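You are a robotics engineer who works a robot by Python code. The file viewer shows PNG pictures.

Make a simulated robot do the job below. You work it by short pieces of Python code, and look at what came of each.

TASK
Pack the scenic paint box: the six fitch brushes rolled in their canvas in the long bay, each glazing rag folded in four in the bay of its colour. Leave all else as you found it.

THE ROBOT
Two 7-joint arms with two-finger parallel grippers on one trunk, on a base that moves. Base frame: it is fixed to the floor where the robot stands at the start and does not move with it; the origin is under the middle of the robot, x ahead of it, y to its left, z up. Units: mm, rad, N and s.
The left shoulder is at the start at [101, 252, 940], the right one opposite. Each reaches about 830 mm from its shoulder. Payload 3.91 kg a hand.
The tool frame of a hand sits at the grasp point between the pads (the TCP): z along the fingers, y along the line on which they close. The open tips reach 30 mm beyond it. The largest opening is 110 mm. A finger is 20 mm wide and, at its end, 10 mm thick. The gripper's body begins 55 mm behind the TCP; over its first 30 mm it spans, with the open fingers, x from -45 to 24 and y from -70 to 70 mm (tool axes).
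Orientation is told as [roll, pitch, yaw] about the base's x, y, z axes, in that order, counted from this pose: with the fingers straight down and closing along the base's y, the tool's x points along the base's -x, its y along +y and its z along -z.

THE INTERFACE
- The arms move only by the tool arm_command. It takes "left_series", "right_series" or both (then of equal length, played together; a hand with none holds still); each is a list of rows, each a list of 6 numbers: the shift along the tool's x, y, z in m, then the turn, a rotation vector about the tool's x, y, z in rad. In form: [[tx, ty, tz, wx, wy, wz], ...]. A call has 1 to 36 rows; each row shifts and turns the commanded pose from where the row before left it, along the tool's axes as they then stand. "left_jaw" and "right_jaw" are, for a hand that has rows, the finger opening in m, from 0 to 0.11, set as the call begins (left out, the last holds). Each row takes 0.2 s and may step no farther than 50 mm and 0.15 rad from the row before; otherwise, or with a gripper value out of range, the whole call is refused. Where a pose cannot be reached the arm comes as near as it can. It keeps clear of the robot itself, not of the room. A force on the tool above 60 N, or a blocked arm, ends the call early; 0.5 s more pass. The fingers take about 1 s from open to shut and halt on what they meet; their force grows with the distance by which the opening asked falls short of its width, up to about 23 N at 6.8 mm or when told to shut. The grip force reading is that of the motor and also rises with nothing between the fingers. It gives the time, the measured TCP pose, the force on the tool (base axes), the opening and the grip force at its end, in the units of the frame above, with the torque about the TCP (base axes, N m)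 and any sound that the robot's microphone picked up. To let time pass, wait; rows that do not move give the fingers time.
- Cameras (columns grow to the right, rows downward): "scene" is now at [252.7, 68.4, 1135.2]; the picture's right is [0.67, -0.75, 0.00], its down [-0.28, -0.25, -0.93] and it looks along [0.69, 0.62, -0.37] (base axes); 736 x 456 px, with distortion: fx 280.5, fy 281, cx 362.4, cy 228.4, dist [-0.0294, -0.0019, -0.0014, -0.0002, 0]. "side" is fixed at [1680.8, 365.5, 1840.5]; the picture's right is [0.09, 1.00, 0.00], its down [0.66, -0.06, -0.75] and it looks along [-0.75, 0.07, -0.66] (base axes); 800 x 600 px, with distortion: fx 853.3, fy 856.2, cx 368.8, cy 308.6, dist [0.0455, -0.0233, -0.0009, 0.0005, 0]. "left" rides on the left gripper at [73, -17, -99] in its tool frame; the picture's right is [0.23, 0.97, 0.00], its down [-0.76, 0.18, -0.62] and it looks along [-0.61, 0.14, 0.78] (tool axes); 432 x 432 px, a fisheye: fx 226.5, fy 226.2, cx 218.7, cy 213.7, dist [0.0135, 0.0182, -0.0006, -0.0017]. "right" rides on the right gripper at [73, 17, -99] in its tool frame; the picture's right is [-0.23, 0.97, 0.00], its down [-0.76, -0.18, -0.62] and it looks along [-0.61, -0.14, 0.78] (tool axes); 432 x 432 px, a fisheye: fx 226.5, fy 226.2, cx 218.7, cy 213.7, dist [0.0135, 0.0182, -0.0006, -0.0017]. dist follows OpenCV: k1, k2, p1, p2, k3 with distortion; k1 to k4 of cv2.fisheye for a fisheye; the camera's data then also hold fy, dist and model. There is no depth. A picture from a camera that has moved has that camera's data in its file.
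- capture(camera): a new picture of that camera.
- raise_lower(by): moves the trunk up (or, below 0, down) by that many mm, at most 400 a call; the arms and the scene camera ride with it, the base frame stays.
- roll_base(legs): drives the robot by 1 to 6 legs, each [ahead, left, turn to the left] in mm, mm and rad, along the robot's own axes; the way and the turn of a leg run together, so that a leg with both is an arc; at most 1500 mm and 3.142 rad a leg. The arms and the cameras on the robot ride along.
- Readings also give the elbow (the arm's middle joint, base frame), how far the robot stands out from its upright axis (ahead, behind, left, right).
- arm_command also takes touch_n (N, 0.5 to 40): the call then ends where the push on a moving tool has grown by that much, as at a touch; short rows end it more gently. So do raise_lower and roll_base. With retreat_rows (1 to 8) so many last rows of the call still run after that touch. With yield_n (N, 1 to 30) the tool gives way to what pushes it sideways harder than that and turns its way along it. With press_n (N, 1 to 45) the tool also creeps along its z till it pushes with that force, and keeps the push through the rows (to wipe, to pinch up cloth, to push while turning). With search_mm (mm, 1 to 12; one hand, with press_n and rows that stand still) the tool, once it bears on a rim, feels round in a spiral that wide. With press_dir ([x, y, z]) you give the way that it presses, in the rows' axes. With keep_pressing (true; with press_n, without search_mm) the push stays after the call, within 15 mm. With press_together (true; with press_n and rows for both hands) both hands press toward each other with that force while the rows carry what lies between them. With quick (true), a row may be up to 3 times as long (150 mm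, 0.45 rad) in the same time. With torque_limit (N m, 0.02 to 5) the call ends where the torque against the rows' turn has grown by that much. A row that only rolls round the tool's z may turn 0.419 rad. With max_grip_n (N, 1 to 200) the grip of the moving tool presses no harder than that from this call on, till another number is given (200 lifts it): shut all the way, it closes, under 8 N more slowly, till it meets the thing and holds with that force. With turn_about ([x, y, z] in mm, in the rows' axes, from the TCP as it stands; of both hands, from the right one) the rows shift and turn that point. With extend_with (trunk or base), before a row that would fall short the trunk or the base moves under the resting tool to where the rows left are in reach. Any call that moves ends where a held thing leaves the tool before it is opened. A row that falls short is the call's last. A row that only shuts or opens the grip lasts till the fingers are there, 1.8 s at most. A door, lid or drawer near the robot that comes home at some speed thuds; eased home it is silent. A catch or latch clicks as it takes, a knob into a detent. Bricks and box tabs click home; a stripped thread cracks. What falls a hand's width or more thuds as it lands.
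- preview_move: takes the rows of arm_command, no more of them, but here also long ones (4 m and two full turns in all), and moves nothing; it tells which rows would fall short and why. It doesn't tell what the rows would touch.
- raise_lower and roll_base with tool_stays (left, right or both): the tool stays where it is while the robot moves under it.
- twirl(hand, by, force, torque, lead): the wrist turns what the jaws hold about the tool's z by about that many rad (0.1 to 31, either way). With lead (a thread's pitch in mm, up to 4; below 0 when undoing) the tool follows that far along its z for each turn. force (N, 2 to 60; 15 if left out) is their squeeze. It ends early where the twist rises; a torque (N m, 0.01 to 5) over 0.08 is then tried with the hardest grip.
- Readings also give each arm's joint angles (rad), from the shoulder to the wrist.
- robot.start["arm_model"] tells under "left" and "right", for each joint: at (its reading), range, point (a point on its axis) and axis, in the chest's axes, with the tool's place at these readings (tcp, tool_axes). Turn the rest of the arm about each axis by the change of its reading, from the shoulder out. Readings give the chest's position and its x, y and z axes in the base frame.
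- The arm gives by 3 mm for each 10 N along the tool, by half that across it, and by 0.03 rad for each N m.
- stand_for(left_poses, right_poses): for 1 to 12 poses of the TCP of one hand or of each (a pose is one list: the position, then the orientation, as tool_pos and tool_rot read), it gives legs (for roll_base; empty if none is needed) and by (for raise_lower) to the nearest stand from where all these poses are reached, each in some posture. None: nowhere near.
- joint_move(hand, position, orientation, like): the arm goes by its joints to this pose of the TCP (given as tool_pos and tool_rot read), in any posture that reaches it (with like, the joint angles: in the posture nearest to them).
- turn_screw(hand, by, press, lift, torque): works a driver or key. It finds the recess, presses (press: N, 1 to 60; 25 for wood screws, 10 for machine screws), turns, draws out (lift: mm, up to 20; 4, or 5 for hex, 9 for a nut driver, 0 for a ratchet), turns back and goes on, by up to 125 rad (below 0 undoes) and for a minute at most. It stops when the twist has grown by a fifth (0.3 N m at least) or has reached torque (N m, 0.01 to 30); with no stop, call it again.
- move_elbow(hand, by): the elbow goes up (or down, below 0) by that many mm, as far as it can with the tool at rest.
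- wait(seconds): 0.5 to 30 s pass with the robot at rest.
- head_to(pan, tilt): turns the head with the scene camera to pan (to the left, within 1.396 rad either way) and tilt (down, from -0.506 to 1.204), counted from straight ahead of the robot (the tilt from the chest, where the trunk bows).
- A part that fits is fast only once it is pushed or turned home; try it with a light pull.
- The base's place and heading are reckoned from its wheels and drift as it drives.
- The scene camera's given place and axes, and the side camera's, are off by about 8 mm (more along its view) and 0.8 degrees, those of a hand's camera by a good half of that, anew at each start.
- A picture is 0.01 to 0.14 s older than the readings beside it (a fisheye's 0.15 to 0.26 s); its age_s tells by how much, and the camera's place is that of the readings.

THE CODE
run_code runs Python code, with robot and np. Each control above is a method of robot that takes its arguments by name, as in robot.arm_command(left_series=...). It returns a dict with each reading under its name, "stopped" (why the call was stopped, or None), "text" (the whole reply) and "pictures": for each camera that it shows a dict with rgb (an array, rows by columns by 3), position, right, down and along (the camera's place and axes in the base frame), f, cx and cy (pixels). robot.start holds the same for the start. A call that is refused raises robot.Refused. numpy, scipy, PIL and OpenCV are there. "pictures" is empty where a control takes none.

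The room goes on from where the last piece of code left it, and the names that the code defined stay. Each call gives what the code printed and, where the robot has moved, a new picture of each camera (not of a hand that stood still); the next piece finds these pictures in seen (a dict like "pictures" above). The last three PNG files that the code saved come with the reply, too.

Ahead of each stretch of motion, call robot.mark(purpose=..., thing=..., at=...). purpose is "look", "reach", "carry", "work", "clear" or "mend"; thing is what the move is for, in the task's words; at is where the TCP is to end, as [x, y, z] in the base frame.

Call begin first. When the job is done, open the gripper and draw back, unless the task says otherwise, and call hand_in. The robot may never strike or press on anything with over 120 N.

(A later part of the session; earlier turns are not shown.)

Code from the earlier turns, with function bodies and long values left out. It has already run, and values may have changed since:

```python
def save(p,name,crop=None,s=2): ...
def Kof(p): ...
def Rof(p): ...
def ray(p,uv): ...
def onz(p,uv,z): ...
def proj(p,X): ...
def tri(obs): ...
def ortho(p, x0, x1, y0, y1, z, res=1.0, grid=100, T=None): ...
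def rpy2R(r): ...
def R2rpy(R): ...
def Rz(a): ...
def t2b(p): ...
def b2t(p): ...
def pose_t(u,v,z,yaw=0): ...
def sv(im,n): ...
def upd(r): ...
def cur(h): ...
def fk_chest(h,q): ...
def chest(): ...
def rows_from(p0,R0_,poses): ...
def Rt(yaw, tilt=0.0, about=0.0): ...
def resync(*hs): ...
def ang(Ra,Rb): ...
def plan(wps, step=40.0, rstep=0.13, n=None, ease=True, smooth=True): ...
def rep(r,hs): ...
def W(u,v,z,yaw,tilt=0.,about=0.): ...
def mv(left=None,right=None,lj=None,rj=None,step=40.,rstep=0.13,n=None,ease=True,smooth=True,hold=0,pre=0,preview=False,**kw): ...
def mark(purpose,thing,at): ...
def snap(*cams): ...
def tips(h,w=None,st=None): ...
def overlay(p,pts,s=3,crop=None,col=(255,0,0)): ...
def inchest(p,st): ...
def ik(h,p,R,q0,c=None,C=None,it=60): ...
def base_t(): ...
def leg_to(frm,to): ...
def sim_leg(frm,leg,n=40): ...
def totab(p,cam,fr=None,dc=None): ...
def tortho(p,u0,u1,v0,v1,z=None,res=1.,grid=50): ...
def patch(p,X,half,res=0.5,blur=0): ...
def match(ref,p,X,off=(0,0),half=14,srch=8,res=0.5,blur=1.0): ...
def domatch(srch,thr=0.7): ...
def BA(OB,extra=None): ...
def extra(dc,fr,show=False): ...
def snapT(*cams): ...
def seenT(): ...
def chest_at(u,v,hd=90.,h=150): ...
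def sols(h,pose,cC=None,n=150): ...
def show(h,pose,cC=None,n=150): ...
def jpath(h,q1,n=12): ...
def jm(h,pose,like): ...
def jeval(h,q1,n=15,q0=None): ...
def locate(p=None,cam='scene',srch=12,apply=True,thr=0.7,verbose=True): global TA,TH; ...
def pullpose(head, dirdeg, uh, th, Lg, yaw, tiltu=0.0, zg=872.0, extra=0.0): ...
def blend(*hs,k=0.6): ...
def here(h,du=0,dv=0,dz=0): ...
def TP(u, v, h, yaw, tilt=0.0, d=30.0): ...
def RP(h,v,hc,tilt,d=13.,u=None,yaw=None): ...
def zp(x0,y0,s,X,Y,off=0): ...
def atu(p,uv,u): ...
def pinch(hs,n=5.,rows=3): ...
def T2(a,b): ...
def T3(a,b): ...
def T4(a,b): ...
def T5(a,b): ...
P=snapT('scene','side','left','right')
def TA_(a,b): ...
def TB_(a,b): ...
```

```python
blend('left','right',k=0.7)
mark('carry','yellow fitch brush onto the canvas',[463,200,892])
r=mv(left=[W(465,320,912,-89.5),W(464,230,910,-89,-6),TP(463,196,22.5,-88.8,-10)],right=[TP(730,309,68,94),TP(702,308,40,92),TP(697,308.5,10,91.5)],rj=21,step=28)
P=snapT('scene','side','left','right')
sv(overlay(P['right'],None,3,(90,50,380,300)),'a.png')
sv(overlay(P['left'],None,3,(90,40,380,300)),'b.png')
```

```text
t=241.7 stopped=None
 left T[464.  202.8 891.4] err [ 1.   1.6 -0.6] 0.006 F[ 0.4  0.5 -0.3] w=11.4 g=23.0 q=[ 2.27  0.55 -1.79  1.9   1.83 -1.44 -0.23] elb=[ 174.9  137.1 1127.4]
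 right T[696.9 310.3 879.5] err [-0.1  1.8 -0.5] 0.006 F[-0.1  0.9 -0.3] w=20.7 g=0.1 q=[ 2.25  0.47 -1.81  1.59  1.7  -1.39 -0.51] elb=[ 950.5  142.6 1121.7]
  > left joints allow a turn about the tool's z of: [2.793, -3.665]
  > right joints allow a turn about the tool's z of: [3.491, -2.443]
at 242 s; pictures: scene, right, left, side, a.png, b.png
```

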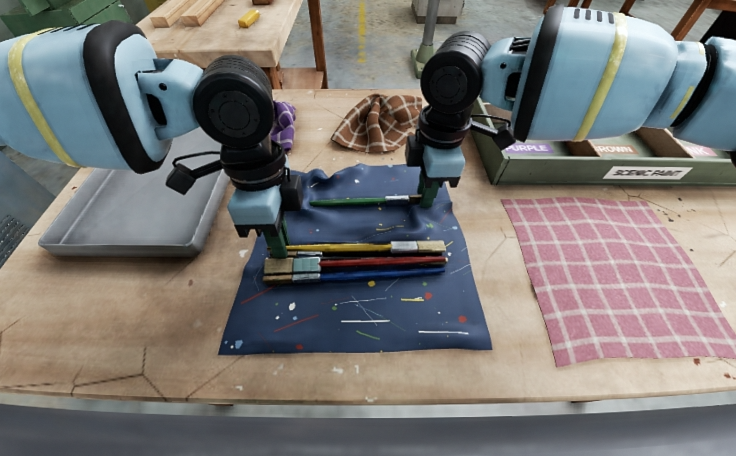

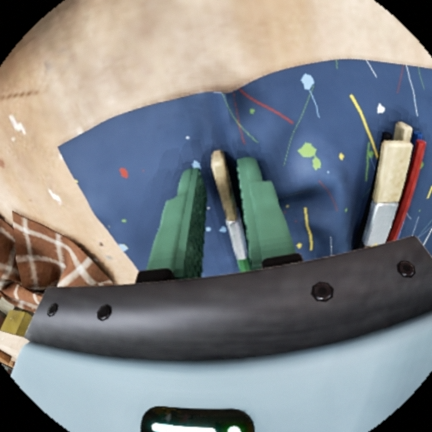

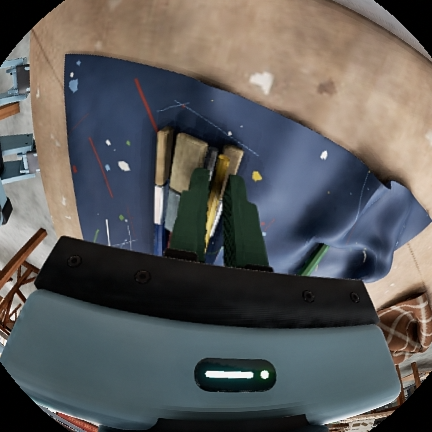

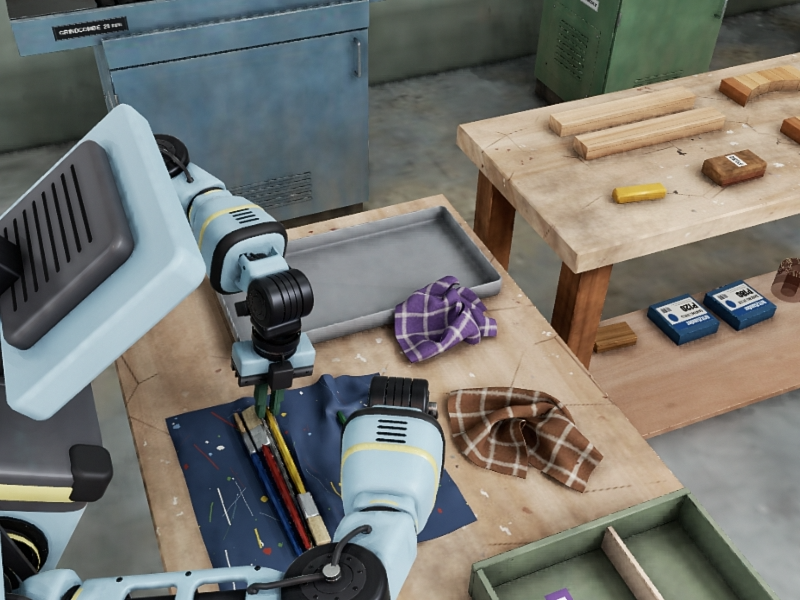

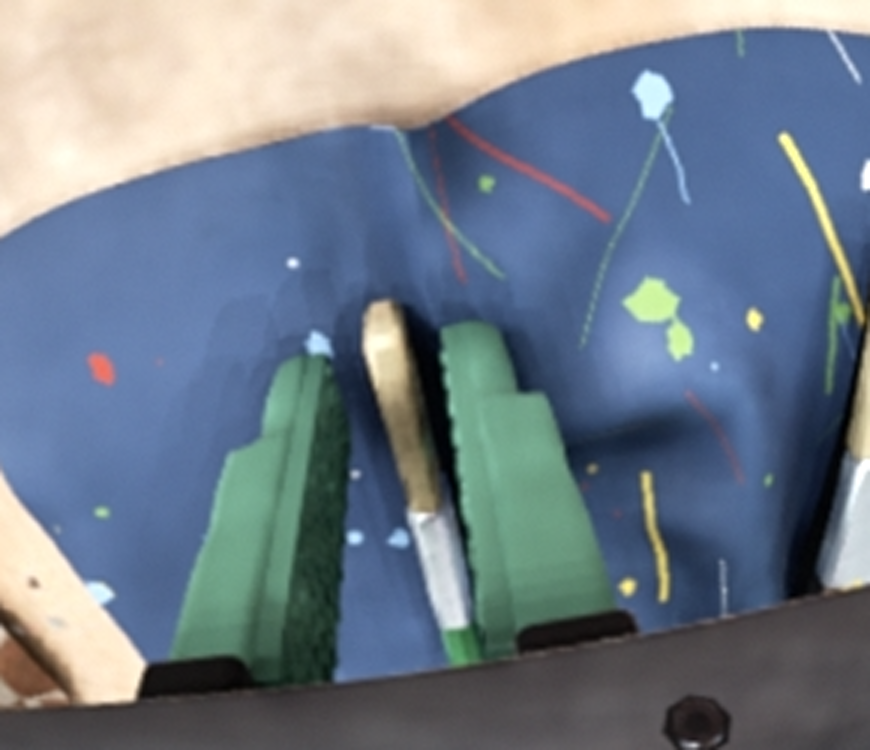

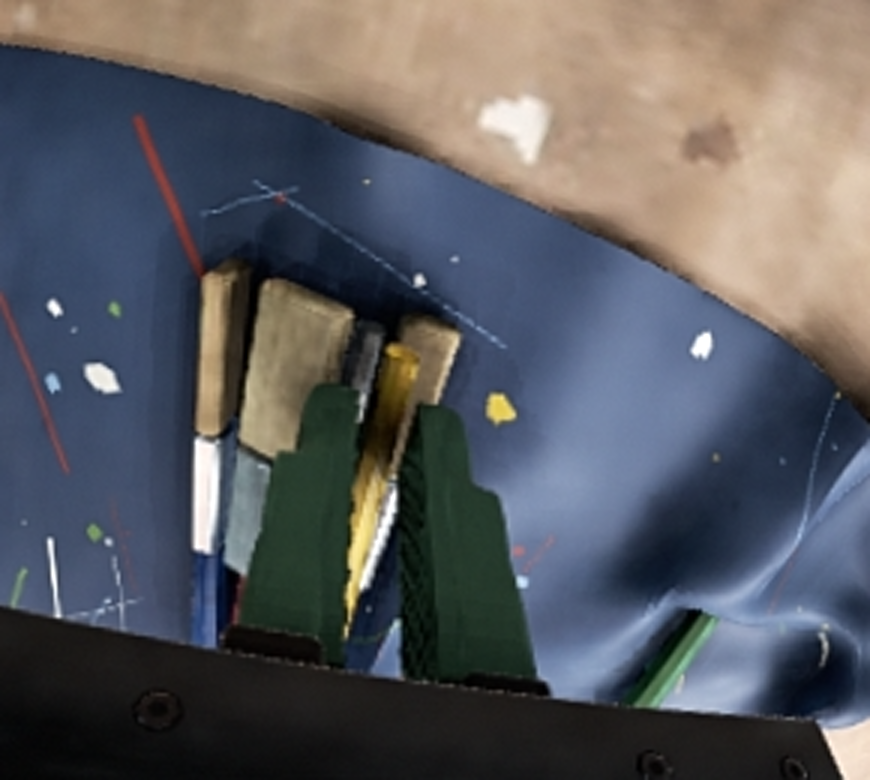

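```python
mark('reach','green fitch brush',[697,309,879])
r=mv(left=[],right=[],hold=3,lj=20,rj=0)
mark('reach','canvas beside the green brush',[438,266,871])
r=mv(left=[W(462,206,912,-89,-7),W(442,255,905,-90),TP(438,264,2,-90)],step=22)
r=mv(left=[],hold=2,press_n=4,keep_pressing=True)
mark('mend','green fitch brush',[768,310,905])
d=np.array([np.cos(np.radians(1.5)),np.sin(np.radians(1.5))])
r=mv(right=[here('right',15*d[0],15*d[1],3),here('right',68*d[0],68*d[1],8),here('right',76*d[0],76*d[1]-6,30)],step=16)
P=snapT('scene','side','left','right')
sv(tortho(P['scene'],350,850,0,450,847,0.5),'b.png')
```

```text
t=242.6 stopped=None
 left T[463.4 203.1 892.3] err [0.4 1.9 0.3] 0.006 F[-0.5 -1.3  0. ] w=20.3 g=0.2 q=[ 2.27  0.55 -1.79  1.9   1.83 -1.44 -0.24] elb=[ 175.5  134.6 1129.2]
 right T[697.  310.2 879.5] err [ 0.   1.7 -0.5] 0.004 F[-0.6 -0.1 -0.9] w=9.1 g=22.9 q=[ 2.25  0.47 -1.81  1.59  1.7  -1.39 -0.51] elb=[ 950.5  142.6 1121.7]
  > left joints allow a turn about the tool's z of: [2.793, -3.665]
  > right joints allow a turn about the tool's z of: [3.491, -2.443]
t=244.2 stopped=None
 left T[438.9 264.  872.2] err [0.9 0.  0.2] 0.005 F[0.4 0.4 0.7] w=20.3 g=0.1 q=[ 2.25  0.58 -1.83  1.81  1.65 -1.36 -0.35] elb=[ 165.8  132.2 1124.4]
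  > left joints allow a turn about the tool's z of: [2.618, -3.316]
t=244.9 stopped=None
 left T[439.2 264.3 871.6] err [ 1.2  0.3 -0.4] 0.005 F[ 0.  -0.5  5.3] w=20.3 g=0.0 q=[ 2.25  0.57 -1.83  1.81  1.65 -1.36 -0.35] elb=[ 165.8  132.2 1124.4]
  > left joints allow a turn about the tool's z of: [2.618, -3.316]
  resync left
t=246.8 stopped=None
 right T[773.8 305.4 910.3] err [0.8 0.9 0.3] 0.003 F[-0.4  0.7 -0.8] w=9.1 g=23.1 q=[ 2.3   0.67 -1.8   1.67  1.72 -1.45 -0.62] elb=[1010.4  111.1 1133.7]
  > right joints allow a turn about the tool's z of: [3.665, -2.269]
at 247 s; pictures: scene, right, left, side, b.png
```

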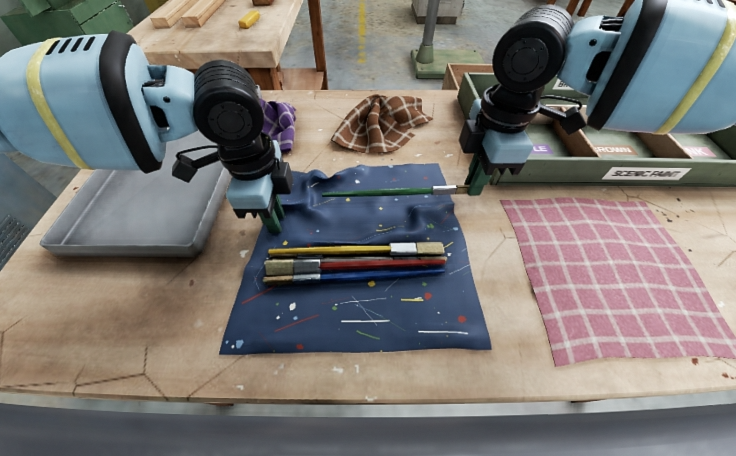

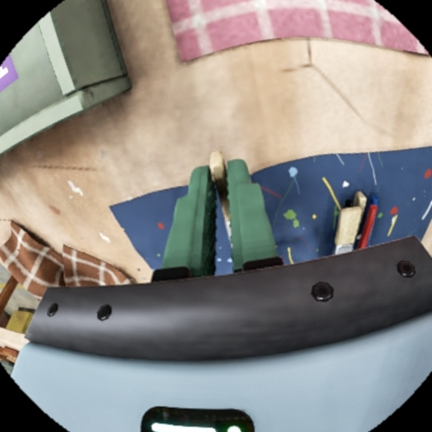

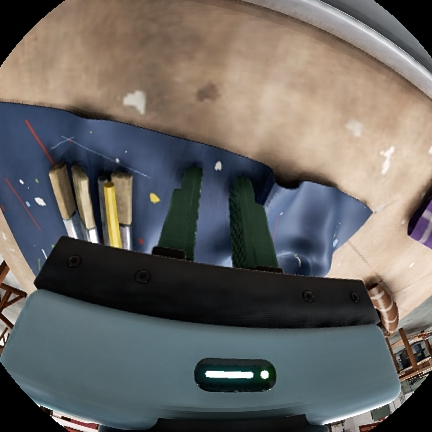

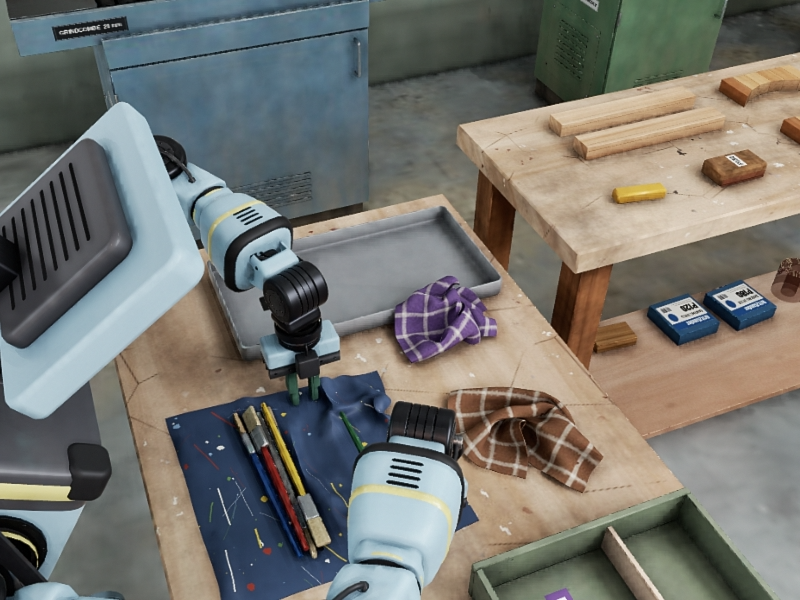

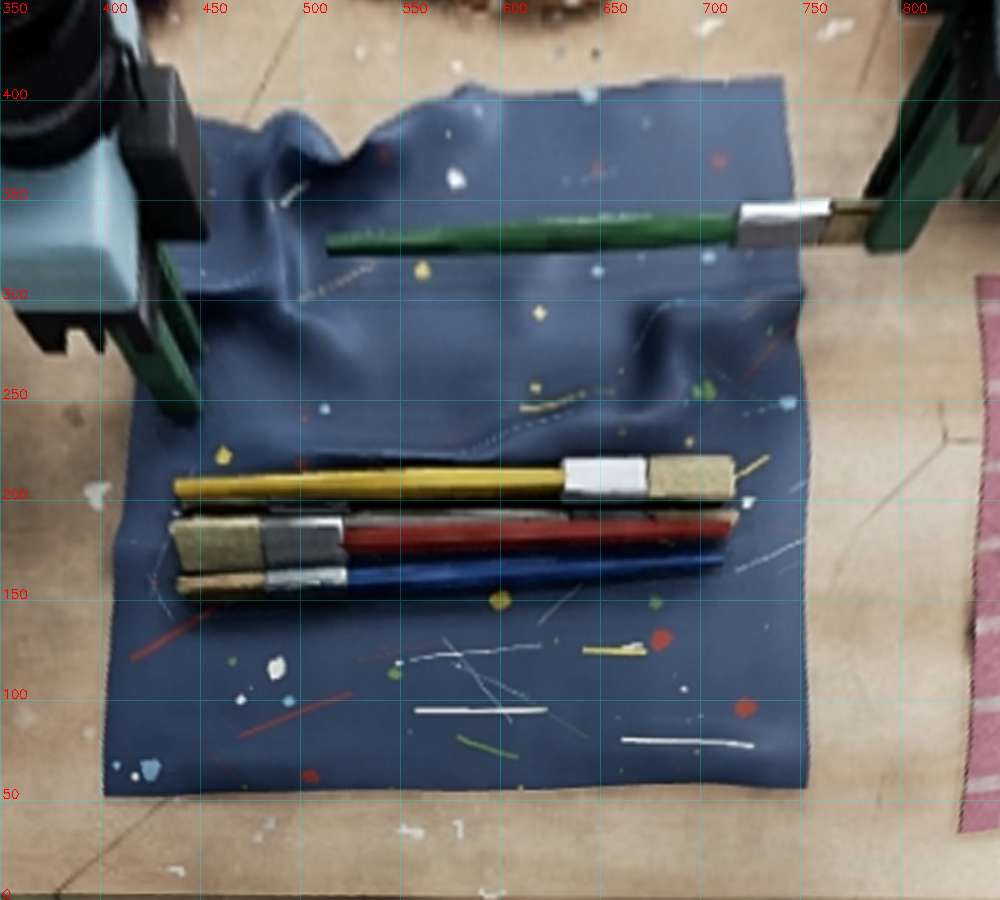

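```python
blend('right',k=0.7)
Lw=[W(440,255,925,-90),W(455,150,930,-90,-3),TP(466,72,30,-89.2,-4)]
Rw=[W(750,265,918,90),W(705,195,915,88.6),TP(698,183,33,88.4)]
mv(left=Lw,right=Rw,preview=True)
mark('carry','green fitch brush onto the canvas',[698,183,903])
r=mv(left=Lw,right=Rw,lj=42,step=32)
mark('clear','green fitch brush',[695,165,925])
r=mv(right=[],hold=2,rj=20)
P=snapT('scene','side','left','right')
sv(overlay(P['right'],None,3,(90,50,380,300)),'a.png')
```

```text
8 rows: every row is in reach
t=249.1 stopped=None
 left T[465.7  74.4 897.4] err [-0.3  0.3 -2.5] 0.008 F[-0.3  0.2  0.7] w=42.4 g=0.1 q=[ 2.35  0.57 -1.8   2.4   1.71 -1.35  0.24] elb=[ 168.3  130.9 1151.2]
 right T[697.5 182.6 903. ] err [-0.5 -0.4  0. ] 0.005 F[0.6 0.6 1.3] w=9.1 g=22.6 q=[ 2.34  0.62 -1.81  2.11  1.69 -1.38 -0.09] elb=[ 995.9  118.2 1143.1]
  > left joints allow a turn about the tool's z of: [3.142, -2.793]
  > right joints allow a turn about the tool's z of: [3.142, -2.793]
t=249.9 stopped=None
 right T[697.5 182.6 902.9] err [-0.5 -0.4 -0.1] 0.006 F[ 0.2 -0.3  0.4] w=20.0 g=0.1 q=[ 2.34  0.62 -1.81  2.11  1.69 -1.38 -0.09] elb=[ 995.9  118.2 1143.1]
  > right joints allow a turn about the tool's z of: [3.142, -2.793]
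at 250 s; pictures: scene, right, left, side, a.png
```

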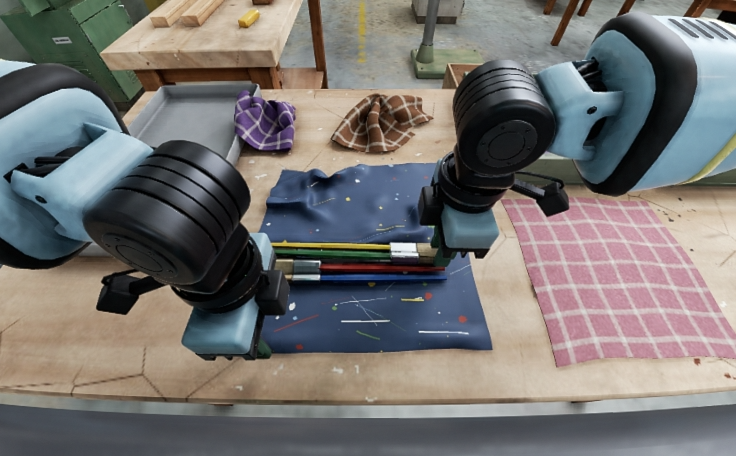

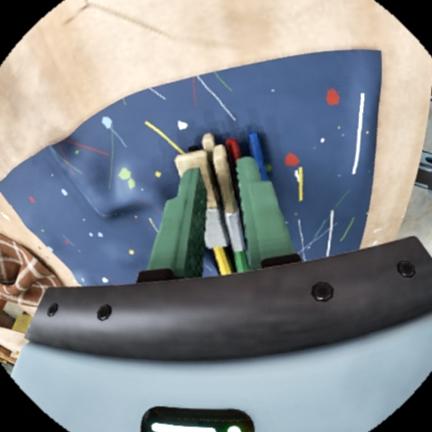

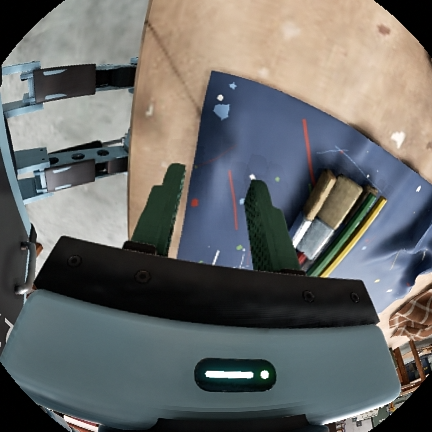

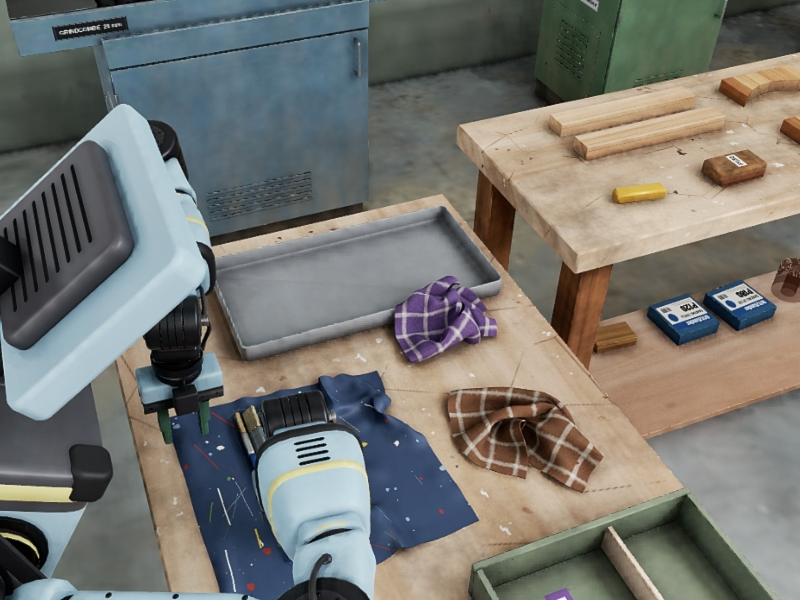

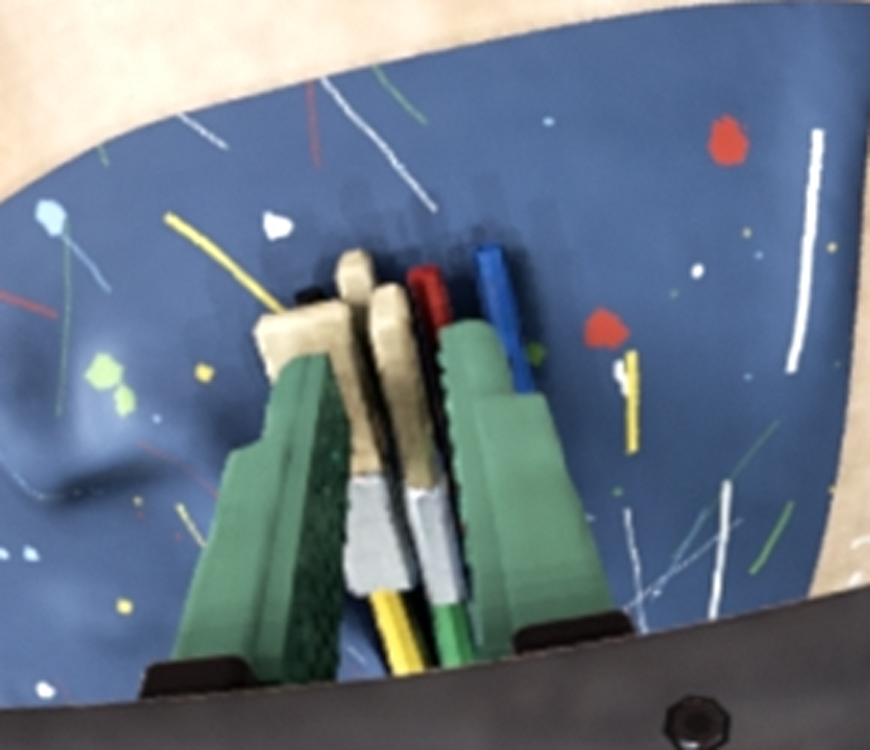

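```python
mark('reach','near edge of the canvas',[688,77,874])
blend('left',k=0.8)
Rw=[W(697,180,922,88.6),W(692,110,922,90,-3),TP(688,77,20,91,-4)]
Lw=[TP(466,72,27,-89.2,-4),TP(466,72,23,-89.2,-4),TP(466,72,20,-89.2,-4)]
r=mv(left=Lw,right=Rw,step=25)
P=snapT('scene','side','left','right')
sv(np.hstack([tortho(P['left'],380,520,20,240,841,0.3,20),tortho(P['right'],640,780,20,240,841,0.3,20)]),'a.png')
```

```text
t=251.7 stopped=None
 left T[465.1  73.5 889.2] err [-0.9 -0.6 -0.7] 0.008 F[-0.1 -0.8  0.8] w=42.4 g=0.0 q=[ 2.33  0.57 -1.81  2.4   1.69 -1.34  0.24] elb=[ 167.   131.7 1143.1]
 right T[688.9  77.1 890.1] err [ 0.9 -2.   0.2] 0.005 F[0.2 0.7 0.2] w=20.0 g=0.1 q=[ 2.33  0.6  -1.81  2.4   1.68 -1.34  0.17] elb=[ 987.9  122.5 1143.5]
  > left joints allow a turn about the tool's z of: [3.142, -2.793]
  > right joints allow a turn about the tool's z of: [2.793, -3.142]
at 252 s; pictures: scene, right, left, side, a.png
```

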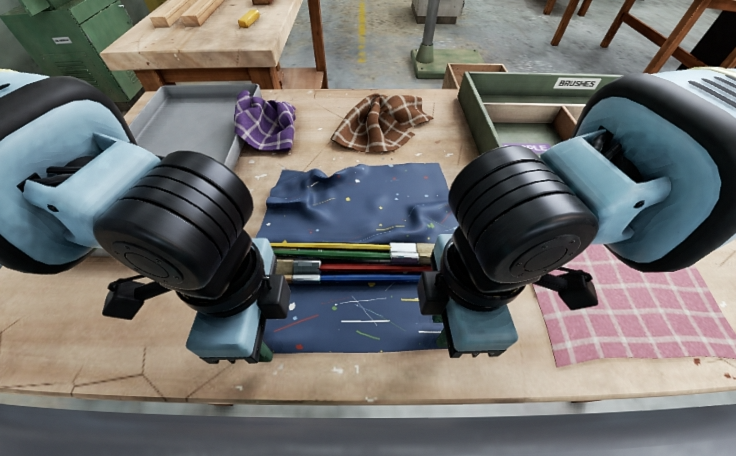

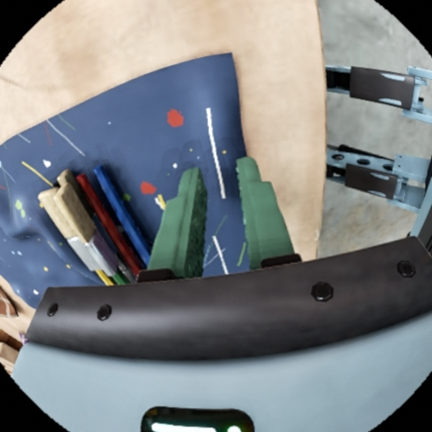

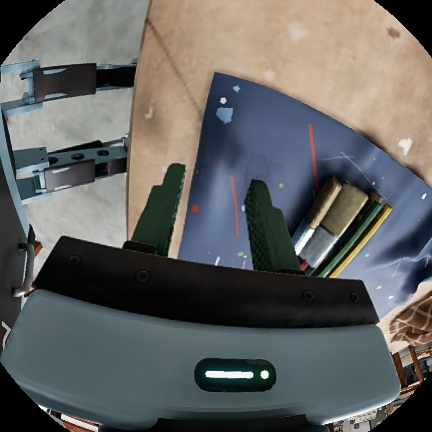

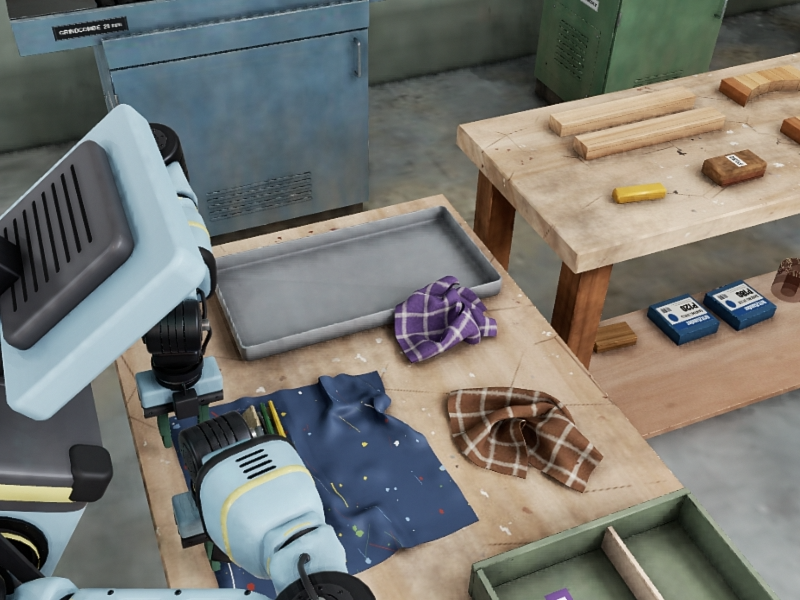

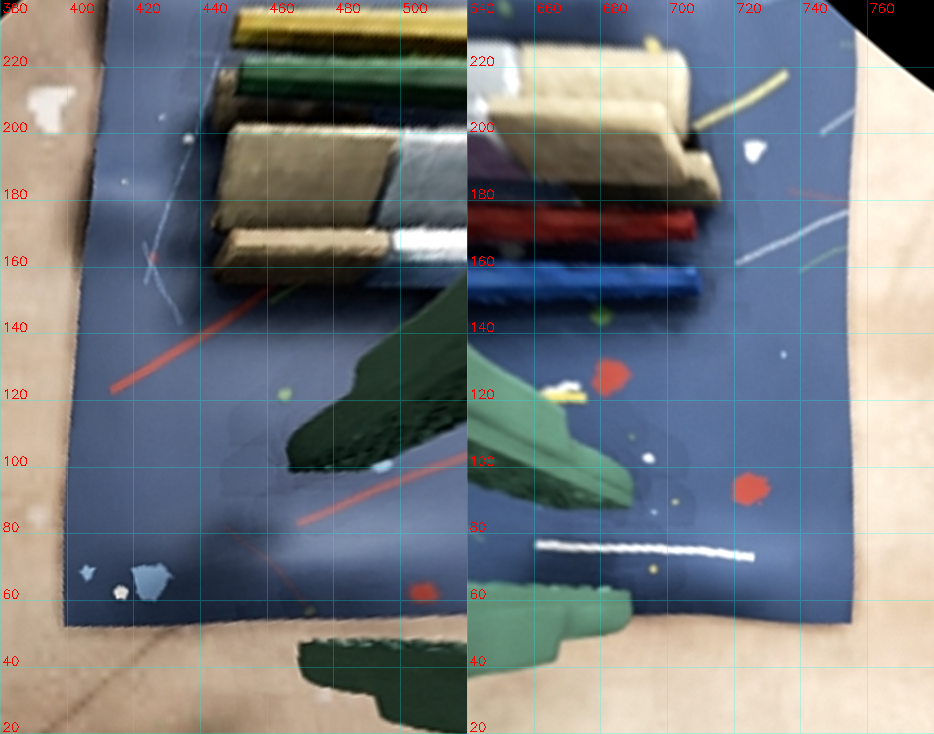

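```python
blend('left','right',k=0.6)
Lw=[TP(466,73,10,-89.2,-2),TP(466,73,2.5,-89.2,-1)];Rw=[TP(688,75,10,90.5,-2),TP(688,75,2.5,90.5,-1)]
mv(left=Lw,right=Rw,preview=True)
r=mv(left=Lw,right=Rw,rj=42,step=8)
mark('work','near edge of the canvas',[688,75,871])
r=pinch(['left','right'],5)
P=snapT('scene','side','left','right')
sv(np.hstack([tortho(P['left'],380,520,20,240,848,0.3,20),tortho(P['right'],640,780,20,240,848,0.3,20)]),'a.png')
```

```text
1 rows: every row is in reach
t=253.0 stopped=None
 left T[466.   73.4 872.4] err [-0.  -0.1 -0.1] 0.007 F[-0.1  0.6  0.1] w=42.4 g=0.2 q=[ 2.3   0.55 -1.85  2.43  1.57 -1.33  0.3 ] elb=[ 172.5  132.6 1135.9]
 right T[686.8  75.5 872.8] err [-1.2 -0.   0.3] 0.008 F[-0.7 -0.4  0.9] w=42.0 g=0.0 q=[ 2.3   0.58 -1.85  2.43  1.57 -1.33  0.23] elb=[ 985.3  124.8 1135.5]
  > left joints allow a turn about the tool's z of: [3.316, -2.618]
  > right joints allow a turn about the tool's z of: [2.793, -3.142]
t=253.9 stopped=None
 left T[467.   73.8 870.8] err [ 1.   0.2 -1.7] 0.005 F[-0.8 -0.5  4.9] w=42.0 g=0.0 q=[ 2.3   0.55 -1.85  2.43  1.56 -1.33  0.31] elb=[ 168.8  133.8 1132.6]
 right T[688.   76.8 871.8] err [-0.   1.3 -0.7] 0.007 F[ 1.5 -0.8  5.1] w=41.8 g=0.1 q=[ 2.3   0.58 -1.85  2.43  1.56 -1.33  0.24] elb=[ 983.9  126.8 1133.7]
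  > left joints allow a turn about the tool's z of: [3.316, -2.618]
  > right joints allow a turn about the tool's z of: [2.793, -3.142]
  resync left
  resync right
t=256.3 stopped=None
 left T[467.3  72.5 871.1] err [ 0.3 -1.2  0.3] 0.005 F[ 0.4 -1.3  5.5] w=2.6 g=22.7 q=[ 2.3   0.55 -1.85  2.43  1.56 -1.33  0.31] elb=[ 175.   136.6 1135.9]
 right T[687.7  76.9 871.5] err [-0.3  0.1 -0.3] 0.001 F[-0.2 -0.2  4.1] w=2.2 g=22.4 q=[ 2.3   0.58 -1.85  2.43  1.56 -1.33  0.24] elb=[ 983.1  124.6 1135.8]
  > left joints allow a turn about the tool's z of: [3.316, -2.618]
  > right joints allow a turn about the tool's z of: [2.793, -3.142]
  resync left
  resync right
at 256 s; pictures: scene, right, left, side, a.png
```

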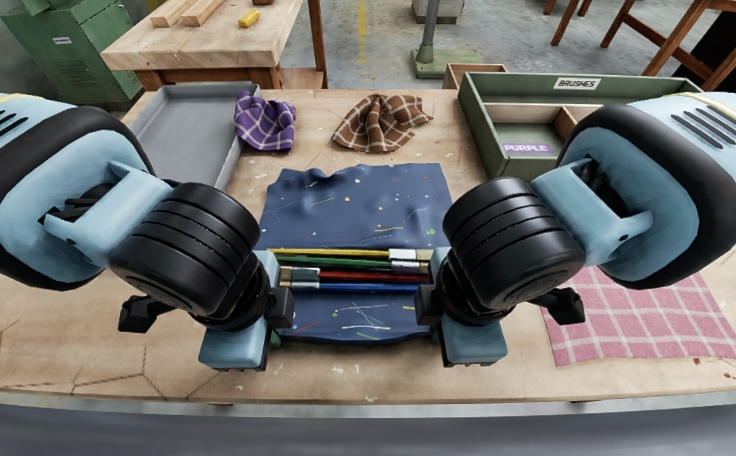

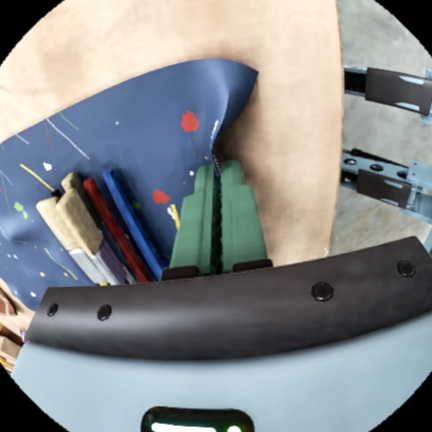

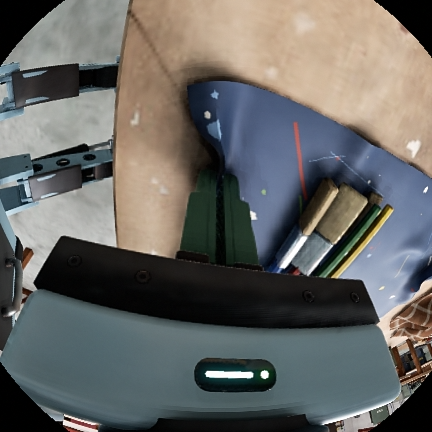

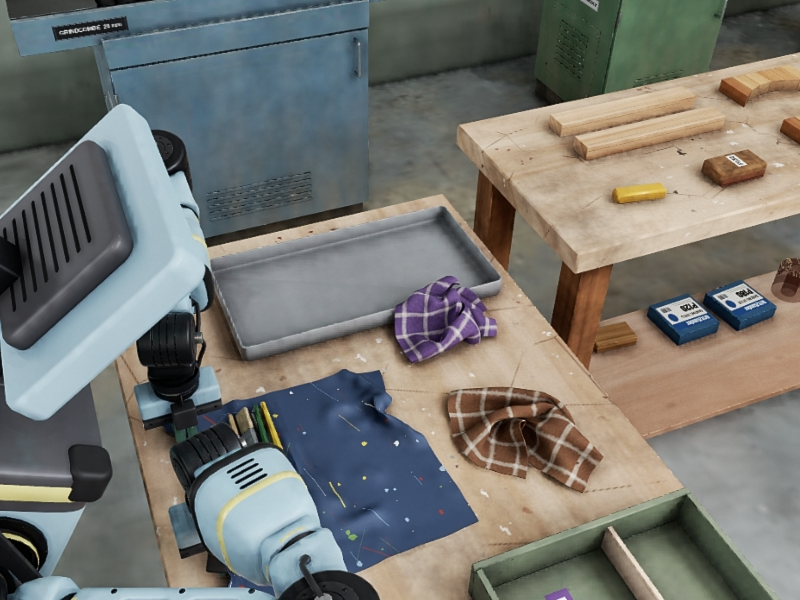

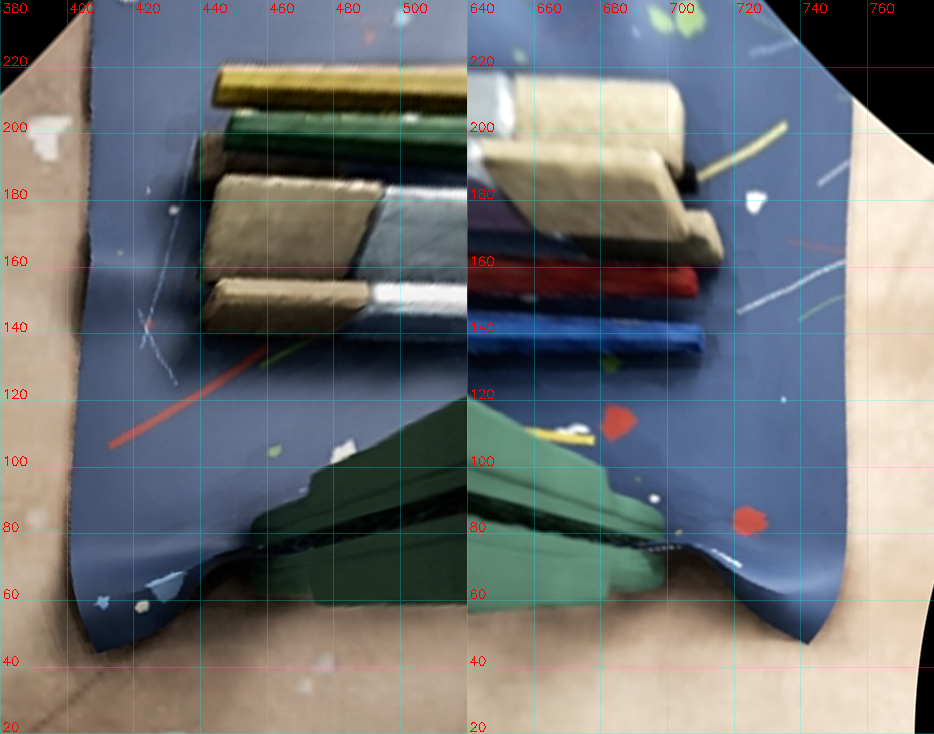

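```python
path=[(80,22,-6),(98,44,-14),(125,57,-22),(152,56,-30),(172,47,-35),(183,39,-38)]
Lw=[TP(468,v-(2 if i<2 else 0),h-(2 if i==5 else 0),-89.5,t) for i,(v,h,t) in enumerate(path)]
Rw=[TP(687,v+(2 if i<2 else 0),h+(2 if i==5 else 0),90.3,t) for i,(v,h,t) in enumerate(path)]
mv(left=Lw,right=Rw,step=18,preview=True)
mark('work','canvas over the brushes',[687,201,904])
r=mv(left=Lw,right=Rw,step=18)
P=snapT('scene','side','left','right')
sv(overlay(P['scene'],None,3,(200,130,560,370)),'a.png')
```

```text
10 rows: every row is in reach
t=258.8 stopped=None
 left T[467.4 203.5 900.8] err [-0.6  2.   0.2] 0.009 F[-0.7  0.3 -0.8] w=2.6 g=23.1 q=[ 2.15  0.43 -1.73  1.53  2.2  -1.73 -0.46] elb=[ 210.6  153.  1094.5]
 right T[686.3 201.  902.6] err [-0.7 -0.5 -2. ] 0.002 F[-0.4  0.1  0.5] w=2.2 g=22.8 q=[ 2.17  0.44 -1.76  1.54  2.21 -1.73 -0.49] elb=[ 944.3  147.6 1095.8]
  > left joints allow a turn about the tool's z of: [2.618, -3.84]
  > right joints allow a turn about the tool's z of: [4.014, -2.618]
at 259 s; pictures: scene, right, left, side, a.png
```

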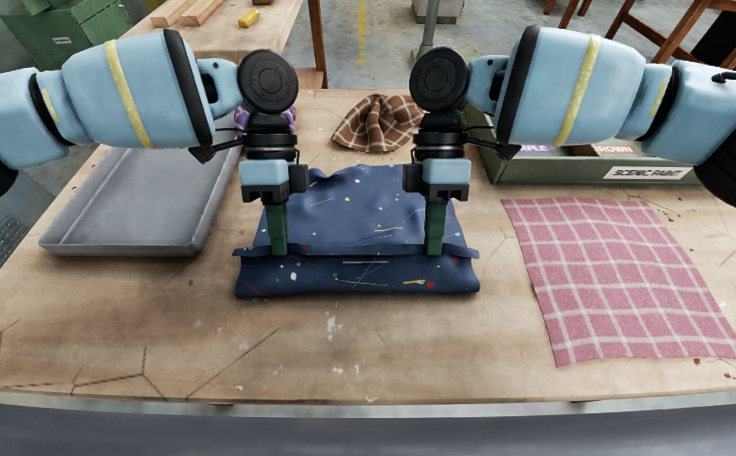

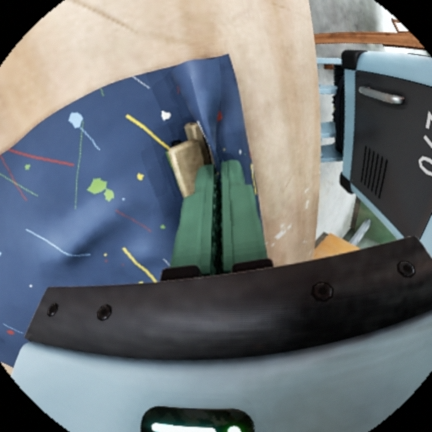

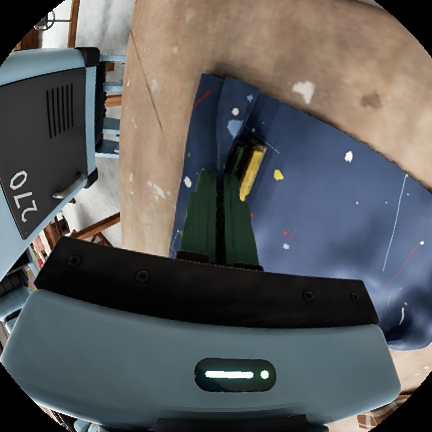

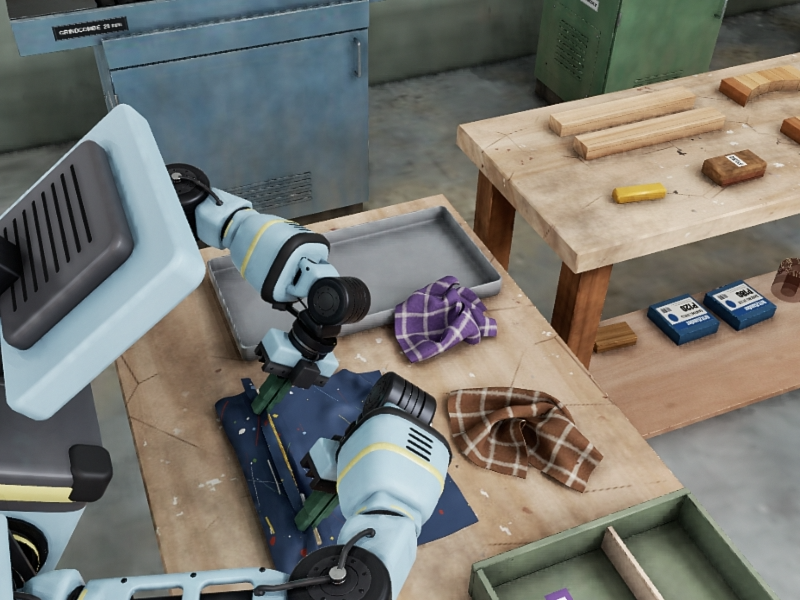

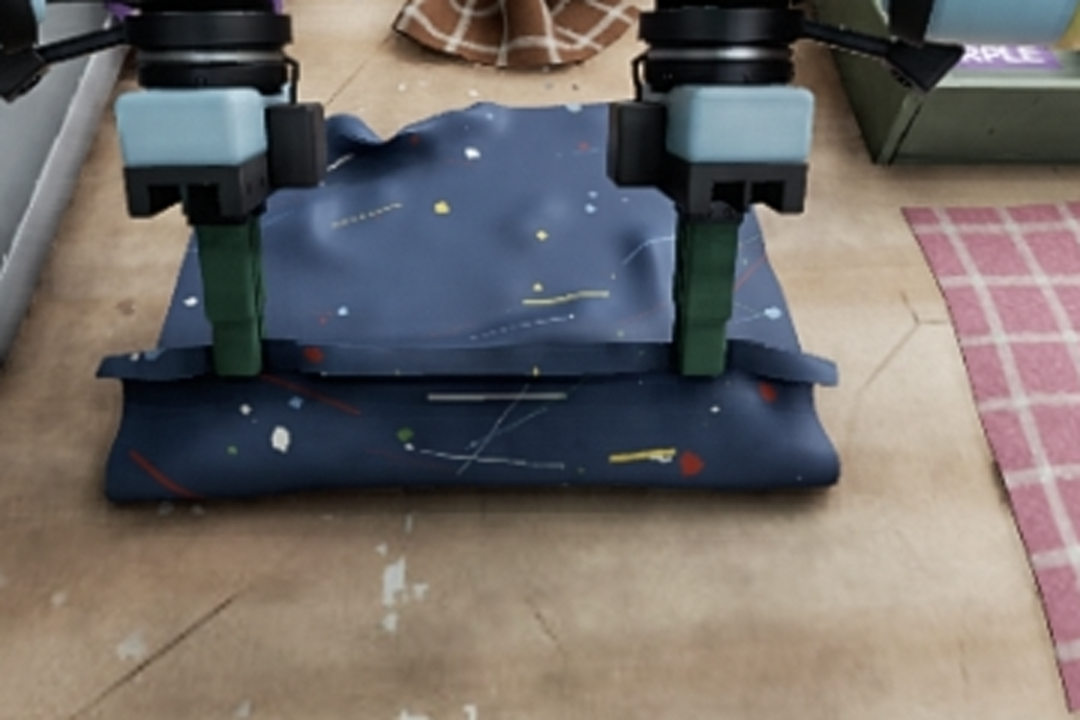

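```python
r=mv(left=[TP(468,188,33,-89.5,-40)],right=[TP(687,189,39,90.3,-40)],n=2)
mark('reach','far edge of the canvas',[680,385,915])
Lw=[TP(468,205,37,-89.5,-40),TP(468,235,45,-89.5,-33),TP(464,320,52,-92,-10),TP(460,365,42,-94,0)]
Rw=[TP(687,206,42,90.3,-40),TP(687,235,48,90.3,-33),TP(684,330,52,91,-10),TP(680,388,42,92,0)]
mv(left=Lw,right=Rw,step=25,preview=True)
r=mv(left=Lw,right=Rw,lj=15,rj=15,step=25,pre=2)
P=snapT('scene','side','left','right')
sv(tortho(P['scene'],350,850,50,500,850,0.5),'a.png')
```

```text
t=259.7 stopped=None
 left T[466.4 209.9 896.5] err [-1.6  2.7  0.5] 0.010 F[-0.2 -0.3 -0.1] w=2.6 g=23.1 q=[ 2.14  0.41 -1.76  1.48  2.22 -1.74 -0.5 ] elb=[ 218.7  155.2 1091.2]
 right T[687.1 207.7 899.9] err [ 0.1 -0.6 -2.1] 0.003 F[-0.1 -0.4  0.3] w=2.2 g=23.1 q=[ 2.15  0.42 -1.76  1.48  2.23 -1.76 -0.52] elb=[ 935.1  148.7 1096. ]
  > left joints allow a turn about the tool's z of: [2.618, -3.84]
  > right joints allow a turn about the tool's z of: [4.014, -2.618]
9 rows: every row is in reach
t=262.8 stopped=None
 left T[458.9 366.  911.3] err [-1.1  1.  -0.7] 0.005 F[-0.  -1.   0.7] w=14.7 g=0.1 q=[ 2.25  0.36 -1.78  1.3   1.75 -1.46 -0.72] elb=[ 233.   158.  1130.3]
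 right T[680.4 387.3 908.9] err [ 0.4 -0.7 -3.1] 0.010 F[ 0.8 -0.9  0. ] w=14.5 g=0.1 q=[ 2.24  0.27 -1.78  1.13  1.76 -1.48 -0.77] elb=[ 887.   162.4 1122.2]
  > left joints allow a turn about the tool's z of: [2.269, -4.014]
  > right joints allow a turn about the tool's z of: [3.84, -2.094]
at 263 s; pictures: scene, right, left, side, a.png
```

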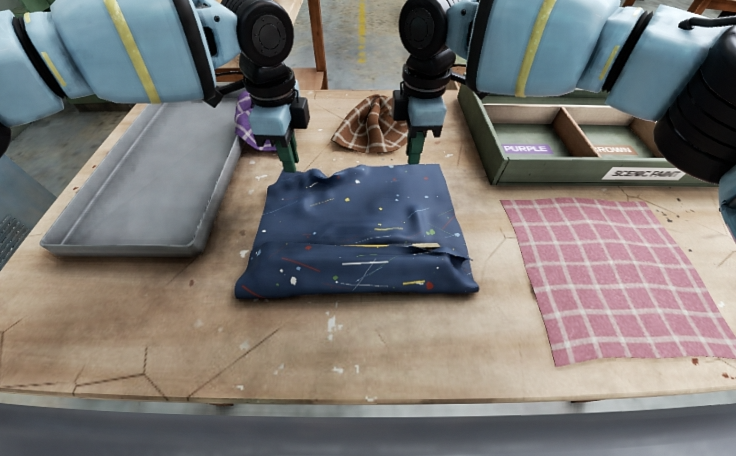

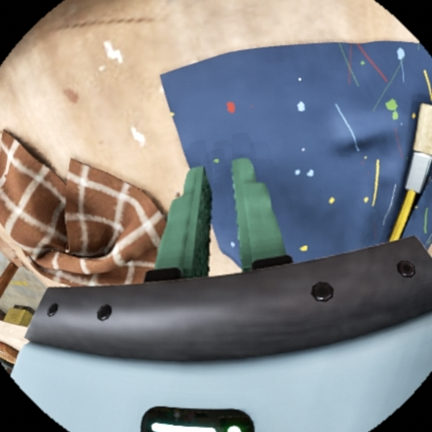

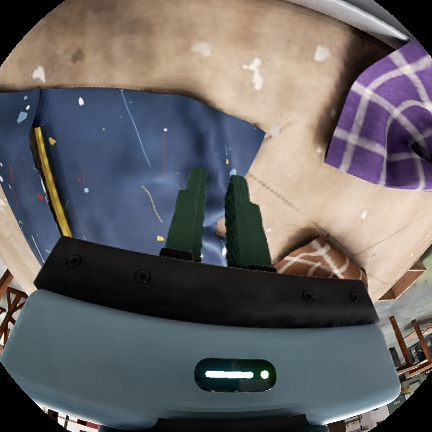

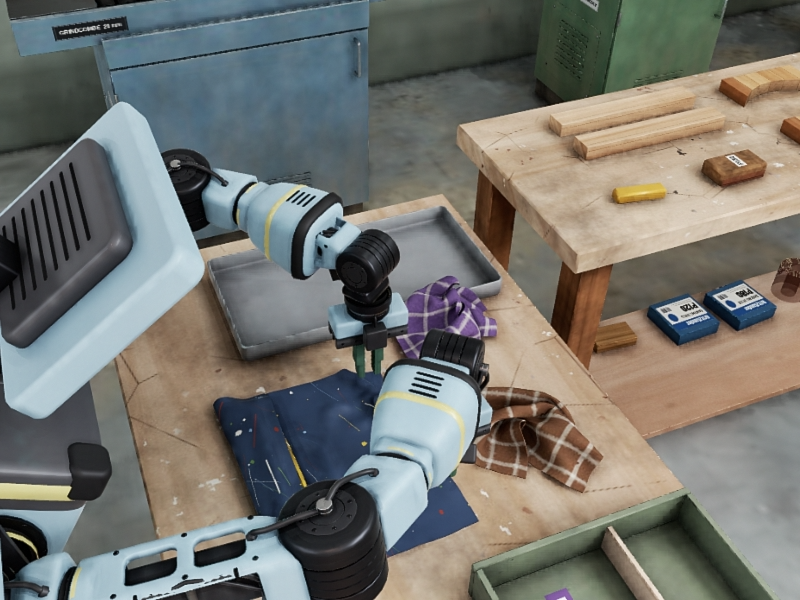

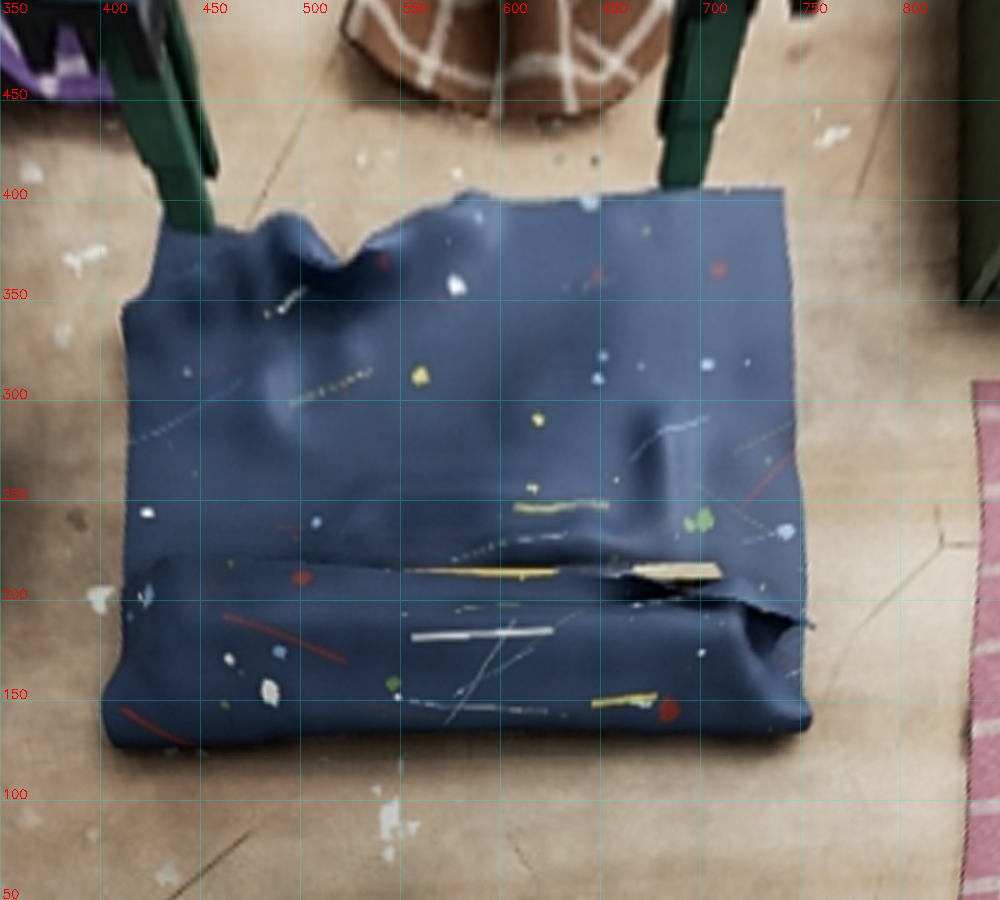

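```python
sv(np.hstack([tortho(P['left'],390,550,290,440,842,0.3,20),tortho(P['right'],620,780,290,440,842,0.3,20)]),'a.png')
sv(overlay(P['scene'],None,5,(225,150,490,310)),'b.png')
```

```text
at 263 s; pictures: a.png, b.png
```

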